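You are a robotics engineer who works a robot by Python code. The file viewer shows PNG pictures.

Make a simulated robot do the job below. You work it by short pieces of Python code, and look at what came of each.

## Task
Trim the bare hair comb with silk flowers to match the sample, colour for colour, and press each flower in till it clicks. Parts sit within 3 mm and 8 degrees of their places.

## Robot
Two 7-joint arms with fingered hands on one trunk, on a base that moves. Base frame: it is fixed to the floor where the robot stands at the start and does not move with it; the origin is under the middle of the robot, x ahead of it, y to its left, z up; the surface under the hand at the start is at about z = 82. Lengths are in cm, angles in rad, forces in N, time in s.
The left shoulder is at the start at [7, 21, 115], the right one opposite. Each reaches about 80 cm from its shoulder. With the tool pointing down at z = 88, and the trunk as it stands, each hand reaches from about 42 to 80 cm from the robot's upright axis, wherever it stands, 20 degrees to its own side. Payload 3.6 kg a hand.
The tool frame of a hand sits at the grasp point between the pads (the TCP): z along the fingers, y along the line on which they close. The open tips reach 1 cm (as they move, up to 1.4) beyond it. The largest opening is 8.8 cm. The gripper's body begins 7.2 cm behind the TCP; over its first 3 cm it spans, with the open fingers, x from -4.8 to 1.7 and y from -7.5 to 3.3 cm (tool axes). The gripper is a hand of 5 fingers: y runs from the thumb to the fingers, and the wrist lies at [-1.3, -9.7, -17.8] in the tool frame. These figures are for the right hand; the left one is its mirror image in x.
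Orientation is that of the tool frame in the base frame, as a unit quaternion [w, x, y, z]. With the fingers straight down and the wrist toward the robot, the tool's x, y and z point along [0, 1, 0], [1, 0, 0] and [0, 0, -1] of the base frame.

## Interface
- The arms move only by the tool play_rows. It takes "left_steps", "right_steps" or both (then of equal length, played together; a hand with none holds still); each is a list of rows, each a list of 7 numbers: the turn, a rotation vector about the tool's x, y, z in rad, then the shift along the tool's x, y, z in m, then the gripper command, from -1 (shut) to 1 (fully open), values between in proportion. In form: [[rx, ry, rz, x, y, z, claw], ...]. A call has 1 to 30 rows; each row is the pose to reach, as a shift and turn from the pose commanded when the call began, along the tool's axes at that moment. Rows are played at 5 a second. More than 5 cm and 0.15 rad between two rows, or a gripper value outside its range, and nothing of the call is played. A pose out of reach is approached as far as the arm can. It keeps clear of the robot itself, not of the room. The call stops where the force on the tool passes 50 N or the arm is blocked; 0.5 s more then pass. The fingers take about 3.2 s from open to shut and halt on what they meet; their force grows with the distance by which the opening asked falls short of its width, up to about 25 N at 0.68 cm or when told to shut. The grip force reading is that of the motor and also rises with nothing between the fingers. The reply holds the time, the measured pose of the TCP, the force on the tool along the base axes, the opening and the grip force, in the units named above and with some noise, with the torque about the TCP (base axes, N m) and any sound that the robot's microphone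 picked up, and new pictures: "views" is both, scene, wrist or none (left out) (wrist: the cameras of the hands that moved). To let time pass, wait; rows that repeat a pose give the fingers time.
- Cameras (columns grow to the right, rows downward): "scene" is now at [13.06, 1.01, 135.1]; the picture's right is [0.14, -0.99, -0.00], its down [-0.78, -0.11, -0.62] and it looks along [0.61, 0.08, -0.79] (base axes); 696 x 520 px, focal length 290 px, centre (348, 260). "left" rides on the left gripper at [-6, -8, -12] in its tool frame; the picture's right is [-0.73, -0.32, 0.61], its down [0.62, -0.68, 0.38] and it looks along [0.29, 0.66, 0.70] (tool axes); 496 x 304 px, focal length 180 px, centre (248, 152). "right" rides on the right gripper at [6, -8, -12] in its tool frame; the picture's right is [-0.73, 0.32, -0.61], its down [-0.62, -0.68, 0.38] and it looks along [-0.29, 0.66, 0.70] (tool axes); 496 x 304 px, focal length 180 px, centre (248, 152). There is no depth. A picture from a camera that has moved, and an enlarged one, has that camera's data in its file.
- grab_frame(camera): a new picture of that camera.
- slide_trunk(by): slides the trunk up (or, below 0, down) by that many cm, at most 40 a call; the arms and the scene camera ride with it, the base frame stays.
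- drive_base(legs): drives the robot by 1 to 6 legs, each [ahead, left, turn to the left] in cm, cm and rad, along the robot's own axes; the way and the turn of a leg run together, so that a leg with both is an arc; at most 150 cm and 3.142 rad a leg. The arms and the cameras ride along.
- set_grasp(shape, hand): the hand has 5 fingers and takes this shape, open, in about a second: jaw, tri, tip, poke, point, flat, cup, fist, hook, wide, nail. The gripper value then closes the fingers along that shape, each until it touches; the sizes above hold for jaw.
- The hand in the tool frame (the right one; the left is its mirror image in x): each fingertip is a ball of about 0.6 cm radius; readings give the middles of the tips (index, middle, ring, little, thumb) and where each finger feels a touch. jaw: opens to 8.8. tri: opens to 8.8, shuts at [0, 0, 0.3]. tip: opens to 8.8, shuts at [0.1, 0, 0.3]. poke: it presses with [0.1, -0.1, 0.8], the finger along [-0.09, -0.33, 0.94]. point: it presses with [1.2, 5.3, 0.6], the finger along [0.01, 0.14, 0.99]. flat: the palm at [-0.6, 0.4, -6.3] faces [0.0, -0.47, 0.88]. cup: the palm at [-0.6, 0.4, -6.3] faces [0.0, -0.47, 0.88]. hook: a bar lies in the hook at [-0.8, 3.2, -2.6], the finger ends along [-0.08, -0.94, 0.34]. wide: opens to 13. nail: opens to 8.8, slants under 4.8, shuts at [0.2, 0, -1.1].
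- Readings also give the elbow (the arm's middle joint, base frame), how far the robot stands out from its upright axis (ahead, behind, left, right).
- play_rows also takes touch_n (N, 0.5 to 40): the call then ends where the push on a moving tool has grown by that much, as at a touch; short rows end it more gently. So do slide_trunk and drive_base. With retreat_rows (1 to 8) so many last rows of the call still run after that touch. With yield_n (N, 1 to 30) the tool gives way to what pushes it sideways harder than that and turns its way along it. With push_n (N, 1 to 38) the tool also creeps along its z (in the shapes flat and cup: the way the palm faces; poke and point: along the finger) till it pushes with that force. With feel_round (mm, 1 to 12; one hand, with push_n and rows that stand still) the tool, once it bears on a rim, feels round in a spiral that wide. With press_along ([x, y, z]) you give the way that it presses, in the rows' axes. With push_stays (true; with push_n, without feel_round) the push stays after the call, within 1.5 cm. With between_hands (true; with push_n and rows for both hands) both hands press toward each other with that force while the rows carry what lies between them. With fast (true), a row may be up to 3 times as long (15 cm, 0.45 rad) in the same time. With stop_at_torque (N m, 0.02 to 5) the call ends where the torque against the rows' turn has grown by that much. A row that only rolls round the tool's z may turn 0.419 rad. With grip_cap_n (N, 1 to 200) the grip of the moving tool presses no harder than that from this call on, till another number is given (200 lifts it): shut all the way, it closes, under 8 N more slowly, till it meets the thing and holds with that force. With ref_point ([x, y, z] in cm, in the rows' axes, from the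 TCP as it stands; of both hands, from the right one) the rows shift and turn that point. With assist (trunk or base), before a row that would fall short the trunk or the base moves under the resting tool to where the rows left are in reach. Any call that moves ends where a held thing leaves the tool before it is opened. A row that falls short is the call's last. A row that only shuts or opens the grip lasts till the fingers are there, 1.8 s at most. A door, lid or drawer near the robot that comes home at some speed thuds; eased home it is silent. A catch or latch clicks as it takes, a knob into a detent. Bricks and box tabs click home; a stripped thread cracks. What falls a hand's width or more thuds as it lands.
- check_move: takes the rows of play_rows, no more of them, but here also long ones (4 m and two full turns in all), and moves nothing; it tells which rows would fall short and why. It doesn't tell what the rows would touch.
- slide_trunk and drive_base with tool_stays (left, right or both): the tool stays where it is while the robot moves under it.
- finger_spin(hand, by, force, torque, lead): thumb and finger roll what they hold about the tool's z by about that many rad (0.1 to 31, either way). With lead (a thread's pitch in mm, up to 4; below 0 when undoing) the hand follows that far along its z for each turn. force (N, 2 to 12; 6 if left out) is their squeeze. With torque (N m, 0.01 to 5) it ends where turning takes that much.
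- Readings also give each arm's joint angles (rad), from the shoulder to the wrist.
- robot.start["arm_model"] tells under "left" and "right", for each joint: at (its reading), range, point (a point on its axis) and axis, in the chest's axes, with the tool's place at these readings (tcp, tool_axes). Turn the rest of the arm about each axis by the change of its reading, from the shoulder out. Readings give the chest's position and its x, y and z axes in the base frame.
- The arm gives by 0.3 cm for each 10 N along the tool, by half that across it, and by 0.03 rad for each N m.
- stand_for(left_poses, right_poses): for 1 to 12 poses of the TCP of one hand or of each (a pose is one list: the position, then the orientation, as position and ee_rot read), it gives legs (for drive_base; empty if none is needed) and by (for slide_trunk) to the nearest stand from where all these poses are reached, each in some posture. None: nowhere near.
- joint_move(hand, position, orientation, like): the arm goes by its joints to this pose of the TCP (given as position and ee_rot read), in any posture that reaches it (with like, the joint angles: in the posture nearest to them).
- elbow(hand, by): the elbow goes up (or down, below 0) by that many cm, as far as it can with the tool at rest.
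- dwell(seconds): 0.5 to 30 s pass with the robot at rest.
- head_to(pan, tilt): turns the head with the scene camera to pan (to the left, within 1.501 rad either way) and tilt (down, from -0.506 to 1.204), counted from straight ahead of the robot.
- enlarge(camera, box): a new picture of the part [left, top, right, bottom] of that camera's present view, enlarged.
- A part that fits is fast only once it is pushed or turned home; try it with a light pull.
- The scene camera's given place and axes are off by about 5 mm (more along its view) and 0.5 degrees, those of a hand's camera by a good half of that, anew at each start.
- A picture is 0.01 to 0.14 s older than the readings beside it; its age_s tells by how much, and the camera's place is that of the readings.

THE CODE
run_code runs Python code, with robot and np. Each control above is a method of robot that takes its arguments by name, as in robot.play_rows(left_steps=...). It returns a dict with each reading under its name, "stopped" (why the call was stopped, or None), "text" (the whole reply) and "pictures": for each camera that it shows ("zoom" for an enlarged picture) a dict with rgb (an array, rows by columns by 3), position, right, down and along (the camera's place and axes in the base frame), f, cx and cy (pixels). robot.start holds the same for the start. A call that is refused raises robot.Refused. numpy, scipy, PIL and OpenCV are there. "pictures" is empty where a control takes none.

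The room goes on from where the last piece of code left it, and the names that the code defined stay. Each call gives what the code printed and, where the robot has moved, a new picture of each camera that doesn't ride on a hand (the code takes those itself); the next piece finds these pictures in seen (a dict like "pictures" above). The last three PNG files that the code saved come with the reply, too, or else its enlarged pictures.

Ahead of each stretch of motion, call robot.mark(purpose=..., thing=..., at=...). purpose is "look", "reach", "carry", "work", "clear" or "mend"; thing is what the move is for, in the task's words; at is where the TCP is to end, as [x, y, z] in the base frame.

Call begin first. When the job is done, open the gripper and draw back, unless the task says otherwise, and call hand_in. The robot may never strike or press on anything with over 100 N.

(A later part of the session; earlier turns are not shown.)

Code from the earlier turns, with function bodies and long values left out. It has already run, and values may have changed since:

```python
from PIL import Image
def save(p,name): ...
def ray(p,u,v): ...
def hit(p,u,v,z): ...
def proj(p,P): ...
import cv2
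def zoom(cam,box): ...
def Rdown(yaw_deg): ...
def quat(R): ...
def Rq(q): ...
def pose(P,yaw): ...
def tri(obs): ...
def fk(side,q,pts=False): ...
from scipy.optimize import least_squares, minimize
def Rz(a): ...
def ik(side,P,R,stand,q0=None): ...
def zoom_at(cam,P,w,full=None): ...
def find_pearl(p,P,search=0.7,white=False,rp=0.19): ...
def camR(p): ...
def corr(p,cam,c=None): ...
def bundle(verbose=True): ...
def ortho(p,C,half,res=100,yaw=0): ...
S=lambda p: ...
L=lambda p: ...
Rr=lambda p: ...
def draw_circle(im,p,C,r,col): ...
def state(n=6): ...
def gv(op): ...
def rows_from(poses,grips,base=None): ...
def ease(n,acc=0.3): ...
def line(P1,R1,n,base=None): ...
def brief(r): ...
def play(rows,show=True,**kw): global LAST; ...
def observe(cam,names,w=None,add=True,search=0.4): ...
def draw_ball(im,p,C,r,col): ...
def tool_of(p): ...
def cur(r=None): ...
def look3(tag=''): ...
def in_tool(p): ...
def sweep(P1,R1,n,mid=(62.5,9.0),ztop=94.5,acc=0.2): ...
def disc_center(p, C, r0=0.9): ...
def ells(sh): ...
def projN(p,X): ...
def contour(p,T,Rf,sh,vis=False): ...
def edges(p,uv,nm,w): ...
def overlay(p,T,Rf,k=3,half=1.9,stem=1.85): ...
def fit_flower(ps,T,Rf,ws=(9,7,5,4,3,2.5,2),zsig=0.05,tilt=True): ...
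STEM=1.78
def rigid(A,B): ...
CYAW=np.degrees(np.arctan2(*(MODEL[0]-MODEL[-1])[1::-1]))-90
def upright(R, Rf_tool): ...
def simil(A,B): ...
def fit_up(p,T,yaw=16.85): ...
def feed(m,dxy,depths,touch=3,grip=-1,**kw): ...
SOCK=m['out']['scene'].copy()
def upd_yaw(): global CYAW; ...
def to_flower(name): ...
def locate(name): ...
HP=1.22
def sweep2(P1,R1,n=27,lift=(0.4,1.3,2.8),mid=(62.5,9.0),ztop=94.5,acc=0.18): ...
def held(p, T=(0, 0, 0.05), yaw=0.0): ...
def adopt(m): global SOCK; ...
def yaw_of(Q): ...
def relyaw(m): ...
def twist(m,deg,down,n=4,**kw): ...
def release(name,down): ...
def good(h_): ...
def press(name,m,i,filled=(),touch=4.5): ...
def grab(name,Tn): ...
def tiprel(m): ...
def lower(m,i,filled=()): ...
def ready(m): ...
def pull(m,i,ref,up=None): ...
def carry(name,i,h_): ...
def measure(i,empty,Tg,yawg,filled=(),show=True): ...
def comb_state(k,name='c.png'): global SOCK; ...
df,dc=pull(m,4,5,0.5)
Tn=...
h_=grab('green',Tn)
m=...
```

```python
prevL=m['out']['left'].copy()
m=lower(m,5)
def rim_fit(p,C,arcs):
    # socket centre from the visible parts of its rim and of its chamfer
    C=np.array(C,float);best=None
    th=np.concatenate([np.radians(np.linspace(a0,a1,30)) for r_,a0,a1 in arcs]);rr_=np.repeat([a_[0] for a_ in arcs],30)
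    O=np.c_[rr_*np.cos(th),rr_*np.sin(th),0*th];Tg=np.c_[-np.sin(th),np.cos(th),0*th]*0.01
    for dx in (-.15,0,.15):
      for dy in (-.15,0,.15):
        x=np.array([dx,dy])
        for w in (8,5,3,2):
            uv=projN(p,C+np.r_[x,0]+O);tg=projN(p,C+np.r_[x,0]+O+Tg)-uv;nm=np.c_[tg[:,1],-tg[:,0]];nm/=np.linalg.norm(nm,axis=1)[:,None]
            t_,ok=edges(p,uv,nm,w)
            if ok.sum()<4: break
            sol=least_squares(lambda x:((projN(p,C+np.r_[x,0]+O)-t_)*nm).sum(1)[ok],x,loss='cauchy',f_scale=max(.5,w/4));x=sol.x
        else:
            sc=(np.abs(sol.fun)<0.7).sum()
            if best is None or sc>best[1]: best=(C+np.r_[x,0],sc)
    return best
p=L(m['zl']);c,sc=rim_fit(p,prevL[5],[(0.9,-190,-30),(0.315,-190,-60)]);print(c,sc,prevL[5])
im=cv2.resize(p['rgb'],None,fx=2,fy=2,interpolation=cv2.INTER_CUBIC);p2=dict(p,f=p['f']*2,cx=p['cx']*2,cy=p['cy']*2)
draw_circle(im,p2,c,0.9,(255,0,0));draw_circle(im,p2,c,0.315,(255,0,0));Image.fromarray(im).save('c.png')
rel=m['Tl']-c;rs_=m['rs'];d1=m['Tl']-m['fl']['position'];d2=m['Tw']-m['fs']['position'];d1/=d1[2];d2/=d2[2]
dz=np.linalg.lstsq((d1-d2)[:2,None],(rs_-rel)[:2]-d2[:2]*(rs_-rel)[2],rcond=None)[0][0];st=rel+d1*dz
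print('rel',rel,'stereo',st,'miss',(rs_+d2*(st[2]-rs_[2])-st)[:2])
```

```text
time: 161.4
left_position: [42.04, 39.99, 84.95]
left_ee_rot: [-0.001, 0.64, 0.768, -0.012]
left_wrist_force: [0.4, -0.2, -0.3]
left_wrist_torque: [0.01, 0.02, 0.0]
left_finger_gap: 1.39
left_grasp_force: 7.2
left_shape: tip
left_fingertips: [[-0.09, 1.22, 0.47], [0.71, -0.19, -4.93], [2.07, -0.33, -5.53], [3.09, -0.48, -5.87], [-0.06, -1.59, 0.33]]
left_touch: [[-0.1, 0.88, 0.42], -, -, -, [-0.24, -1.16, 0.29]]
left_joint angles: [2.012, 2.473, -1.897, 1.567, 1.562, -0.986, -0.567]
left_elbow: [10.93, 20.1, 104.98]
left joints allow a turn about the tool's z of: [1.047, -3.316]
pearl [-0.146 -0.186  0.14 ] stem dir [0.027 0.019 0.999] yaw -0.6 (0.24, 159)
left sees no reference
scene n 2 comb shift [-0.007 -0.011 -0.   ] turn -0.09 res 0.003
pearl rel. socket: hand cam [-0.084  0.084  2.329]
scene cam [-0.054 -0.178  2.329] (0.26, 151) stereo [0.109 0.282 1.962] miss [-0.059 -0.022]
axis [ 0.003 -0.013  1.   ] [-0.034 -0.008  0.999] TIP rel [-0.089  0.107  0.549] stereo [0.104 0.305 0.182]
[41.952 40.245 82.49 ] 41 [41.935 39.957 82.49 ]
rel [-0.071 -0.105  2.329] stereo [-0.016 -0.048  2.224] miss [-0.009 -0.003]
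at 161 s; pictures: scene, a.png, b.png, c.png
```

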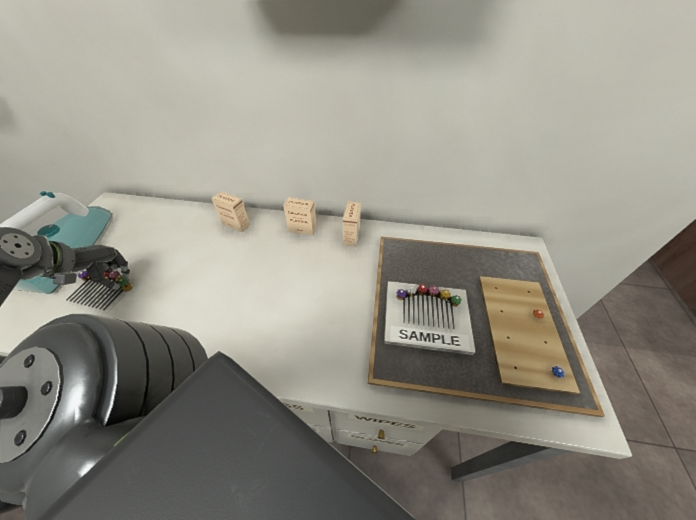

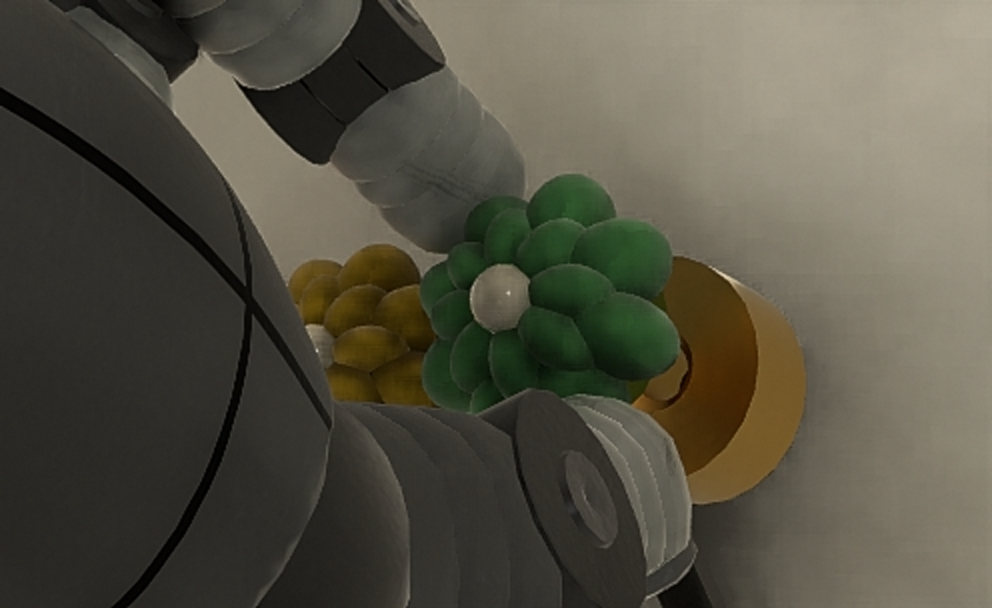

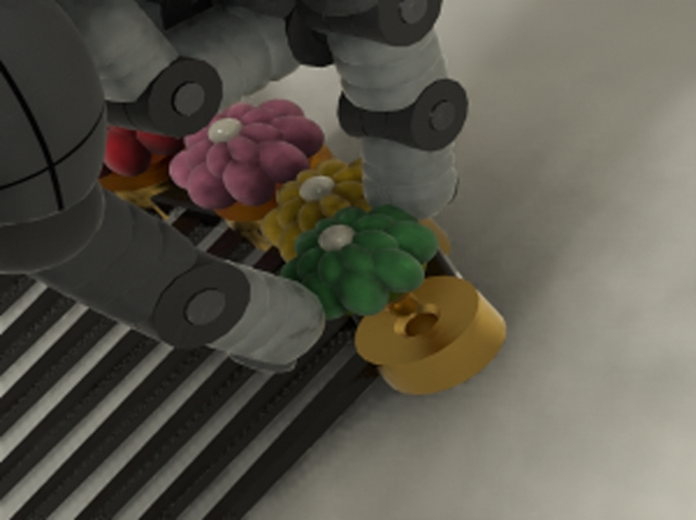

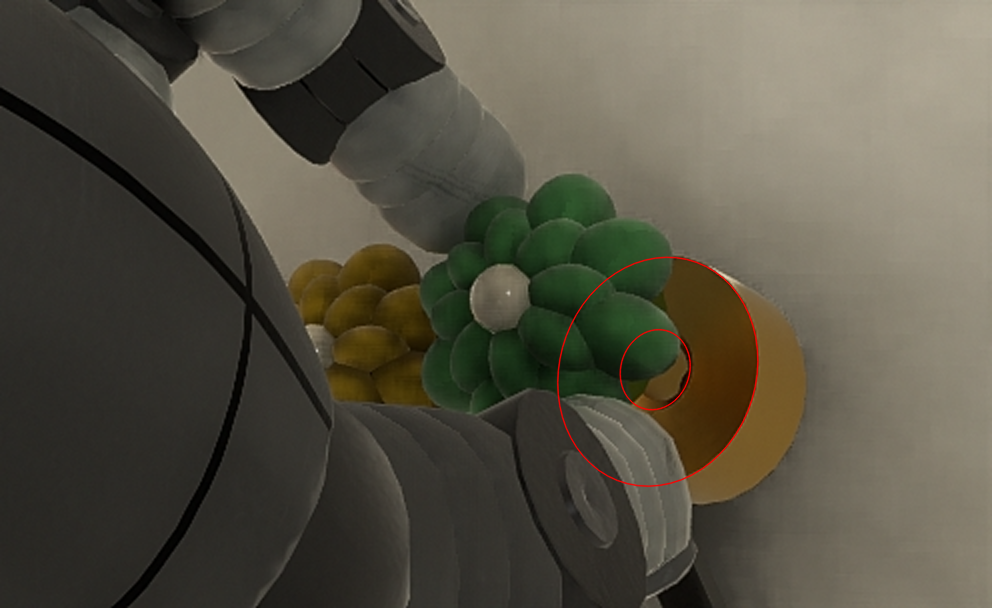

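```python
m['rel'],m['st']=rel,st
m=press('green',m,5)
```

```text
tip [-0.027 -0.055  0.47 ] turn 0 depth 1.35
time: 164.0
left_position: [42.16, 40.13, 83.82]
left_ee_rot: [-0.001, 0.64, 0.768, -0.012]
left_wrist_force: [1.4, -0.7, 2.6]
left_wrist_torque: [-0.01, -0.02, -0.02]
left_finger_gap: 1.43
left_grasp_force: 7.4
left_shape: tip
left_fingertips: [[0.0, 1.31, 0.42], [0.71, -0.19, -4.93], [2.07, -0.33, -5.53], [3.09, -0.48, -5.87], [-0.05, -1.52, 0.31]]
left_touch: [[-0.11, 0.87, 0.38], -, -, -, [-0.12, -1.07, 0.2]]
left_joint angles: [2.026, 2.471, -1.925, 1.548, 1.56, -0.967, -0.583]
left_elbow: [11.42, 20.43, 104.78]
left joints allow a turn about the tool's z of: [1.047, -3.316]
heard: snap
stopped in row 10 (left hand): the force on the tool changed by as much as was asked; the commanded pose now lies on the row's line, as far along as the tool got
pearl [-0.096 -0.132  0.122] stem dir [0.025 0.011 1.   ] yaw -1.7 (0.24, 162)
left sees no reference
scene n 1 comb shift [0.044 0.066 0.   ] turn -0.0 res 0.0
pearl rel. socket: hand cam [0.055 0.014 1.19 ]
scene cam [0.036 0.029 1.191] (0.26, 150) stereo [ 0.038 -0.004  1.223] miss [-0.01  -0.004]
axis [ 0.01 -0.01  1.  ] [ 0.011 -0.021  1.   ] TIP rel [ 0.038  0.031 -0.59 ] stereo [ 0.021  0.013 -0.557]
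at 164 s; pictures: scene, a.png, b.png
```

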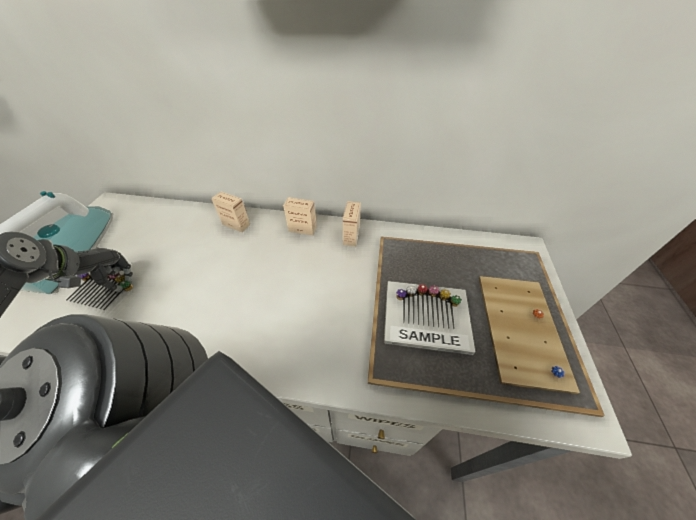

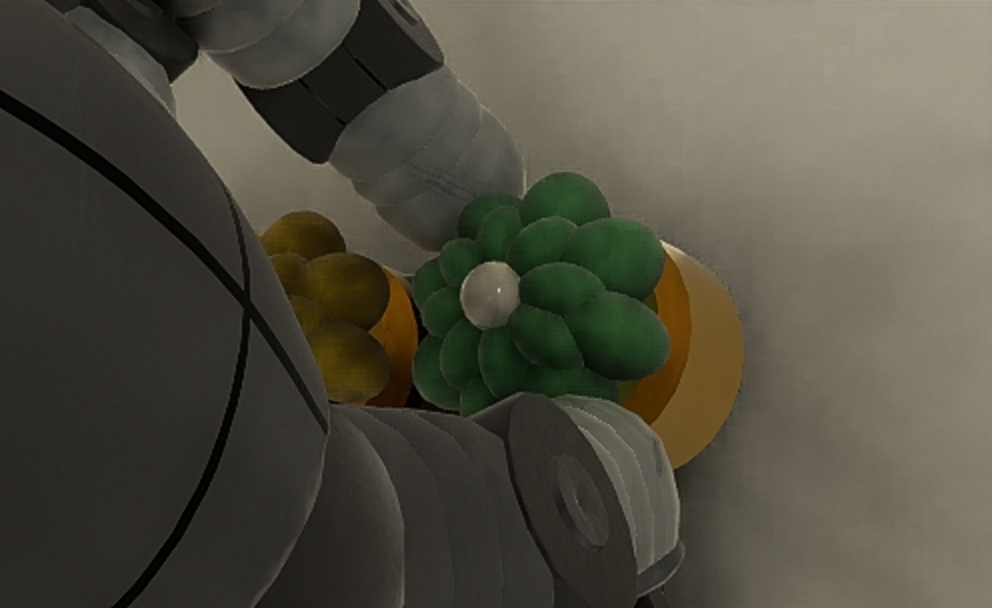

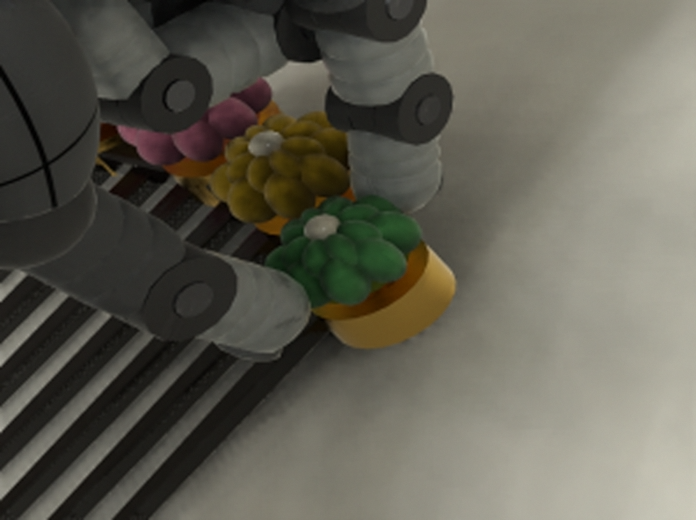

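```python
df,dc=pull(m,5,4,0.52)
if dc>0.1 and dc>0.55*df:
    P,R=cur();down=max(df-0.03,0.1);Pd=P-[0,0,down]
    hs=(0.2,0.8,1.8,3.3,5.3,7.6,10,12.2,14,15.3,16)
    ps=[(P-[0,0,down/2],R),(Pd,R),(Pd,R)]+[(Pd+[max(0,h-2)*0.3,max(0,h-2)*0.35,h],R) for h in hs]
    rows=rows_from(ps,[-1,-1]+[gv(3.4)]*4+[1]*8)
    ck=robot.check_move(left_steps=rows);print(ck['text'])
    if ck['text'].startswith('every row is in reach'):
        robot.mark(purpose='clear',thing='green silk flower',at=[float(x) for x in ps[-1][0]])
        play(rows);comb_state(6)
        fl=L(robot.grab_frame(camera='left')['pictures']['left'])
        zf=zoom_at('left',SOCK.mean(0)+[-1,0,1],170,fl);Image.fromarray(cv2.resize(zf['rgb'],None,fx=2,fy=2,interpolation=cv2.INTER_CUBIC)).save('a.png')
        save(zoom_at('scene',[67,-30,85],230),'b.png')
```

```text
time: 165.0
left_position: [42.18, 40.21, 84.41]
left_ee_rot: [-0.001, 0.64, 0.768, -0.012]
left_wrist_force: [-0.1, -0.5, -0.4]
left_wrist_torque: [0.0, 0.03, 0.02]
left_finger_gap: 1.42
left_grasp_force: 6.6
left_shape: tip
left_fingertips: [[0.0, 1.31, 0.42], [0.71, -0.19, -4.93], [2.07, -0.33, -5.53], [3.09, -0.48, -5.87], [-0.05, -1.52, 0.31]]
left_touch: [[-0.11, 0.85, 0.45], -, -, -, [-0.11, -1.16, 0.22]]
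left_joint angles: [2.019, 2.47, -1.915, 1.553, 1.562, -0.974, -0.578]
left_elbow: [10.81, 19.97, 104.97]
left joints allow a turn about the tool's z of: [1.047, -3.316]
flower rose 0.38 comb rose 0.33
every row is in reach
left fingertips at the last pose, as now bent (base frame): [[47.5, 45.5, 99.6], [46.0, 46.0, 104.9], [45.6, 47.3, 105.5], [45.3, 48.3, 105.9], [44.7, 44.9, 99.8]]
time: 169.3
left_position: [46.26, 45.32, 100.07]
left_ee_rot: [-0.001, 0.64, 0.768, -0.012]
left_wrist_force: [0.5, 0.5, 0.5]
left_wrist_torque: [0.03, 0.0, -0.02]
left_finger_gap: 8.09
left_grasp_force: 0.1
left_shape: tip
left_fingertips: [[0.01, 4.9, 0.18], [0.61, -0.38, -3.92], [2.14, -0.55, -4.58], [3.07, -0.68, -5.06], [0.07, -5.1, 0.11]]
left_joint angles: [1.717, 2.201, -1.497, 1.333, 1.759, -1.192, -0.532]
left_elbow: [16.35, 24.61, 113.48]
left joints allow a turn about the tool's z of: [0.524, -2.618]
comb [42.165 45.969 82.4  ] 10.46
0 off [0.004 0.024 1.22 ] axis [-0.005  0.013  1.   ] yaw -4.0 (0.24, 184)
1 off [0.004 0.005 1.22 ] axis [-0.002 -0.02   1.   ] yaw 9.0 (0.23, 167)
2 off [0.007 0.026 1.22 ] axis [0.017 0.014 1.   ] yaw -1.1 (0.26, 170)
3 off [0.003 0.015 1.22 ] axis [ 0.008 -0.015  1.   ] yaw 0.6 (0.25, 162)
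4 off [0.013 0.021 1.22 ] axis [ 0.021 -0.004  1.   ] yaw -0.6 (0.25, 172)
5 off [-0.     0.017  1.22 ] axis [ 0.001 -0.018  1.   ] yaw -1.8 (0.26, 156)
at 172 s; pictures: scene, c.png, a.png, b.png
```

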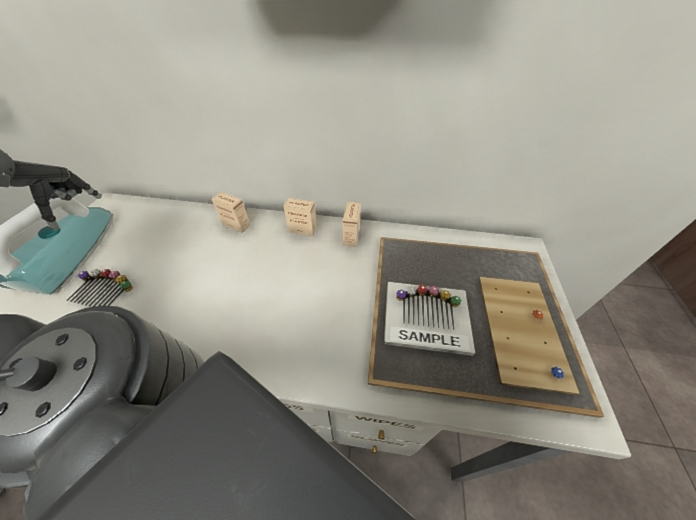

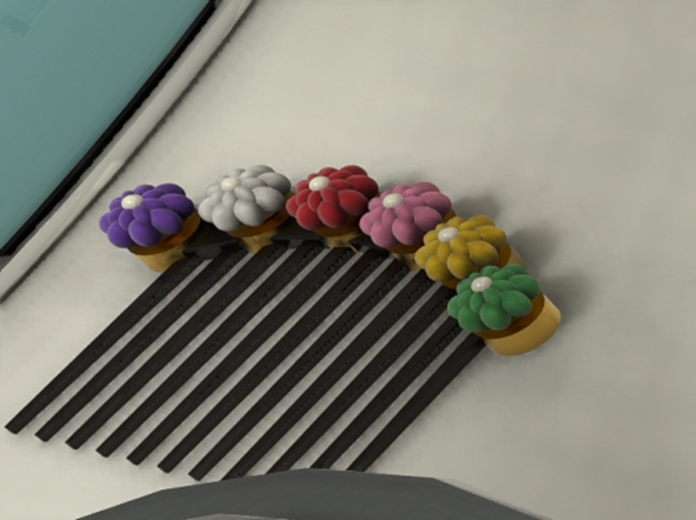

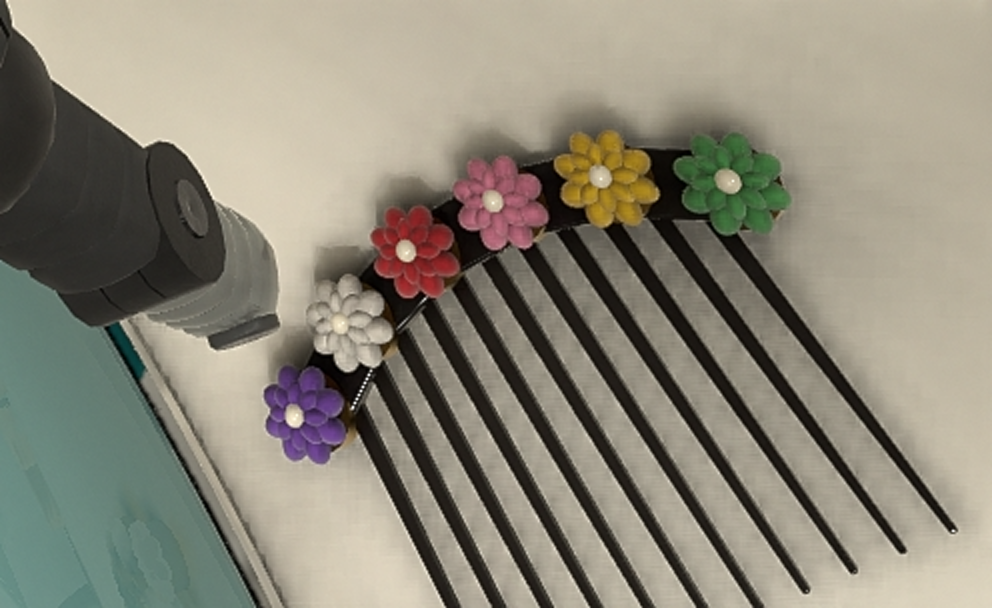

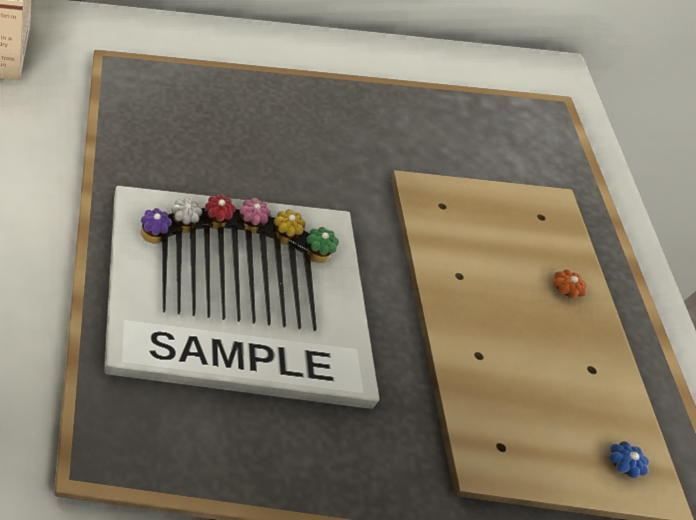

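Request:
hand_in()

```text
Handed in.
```

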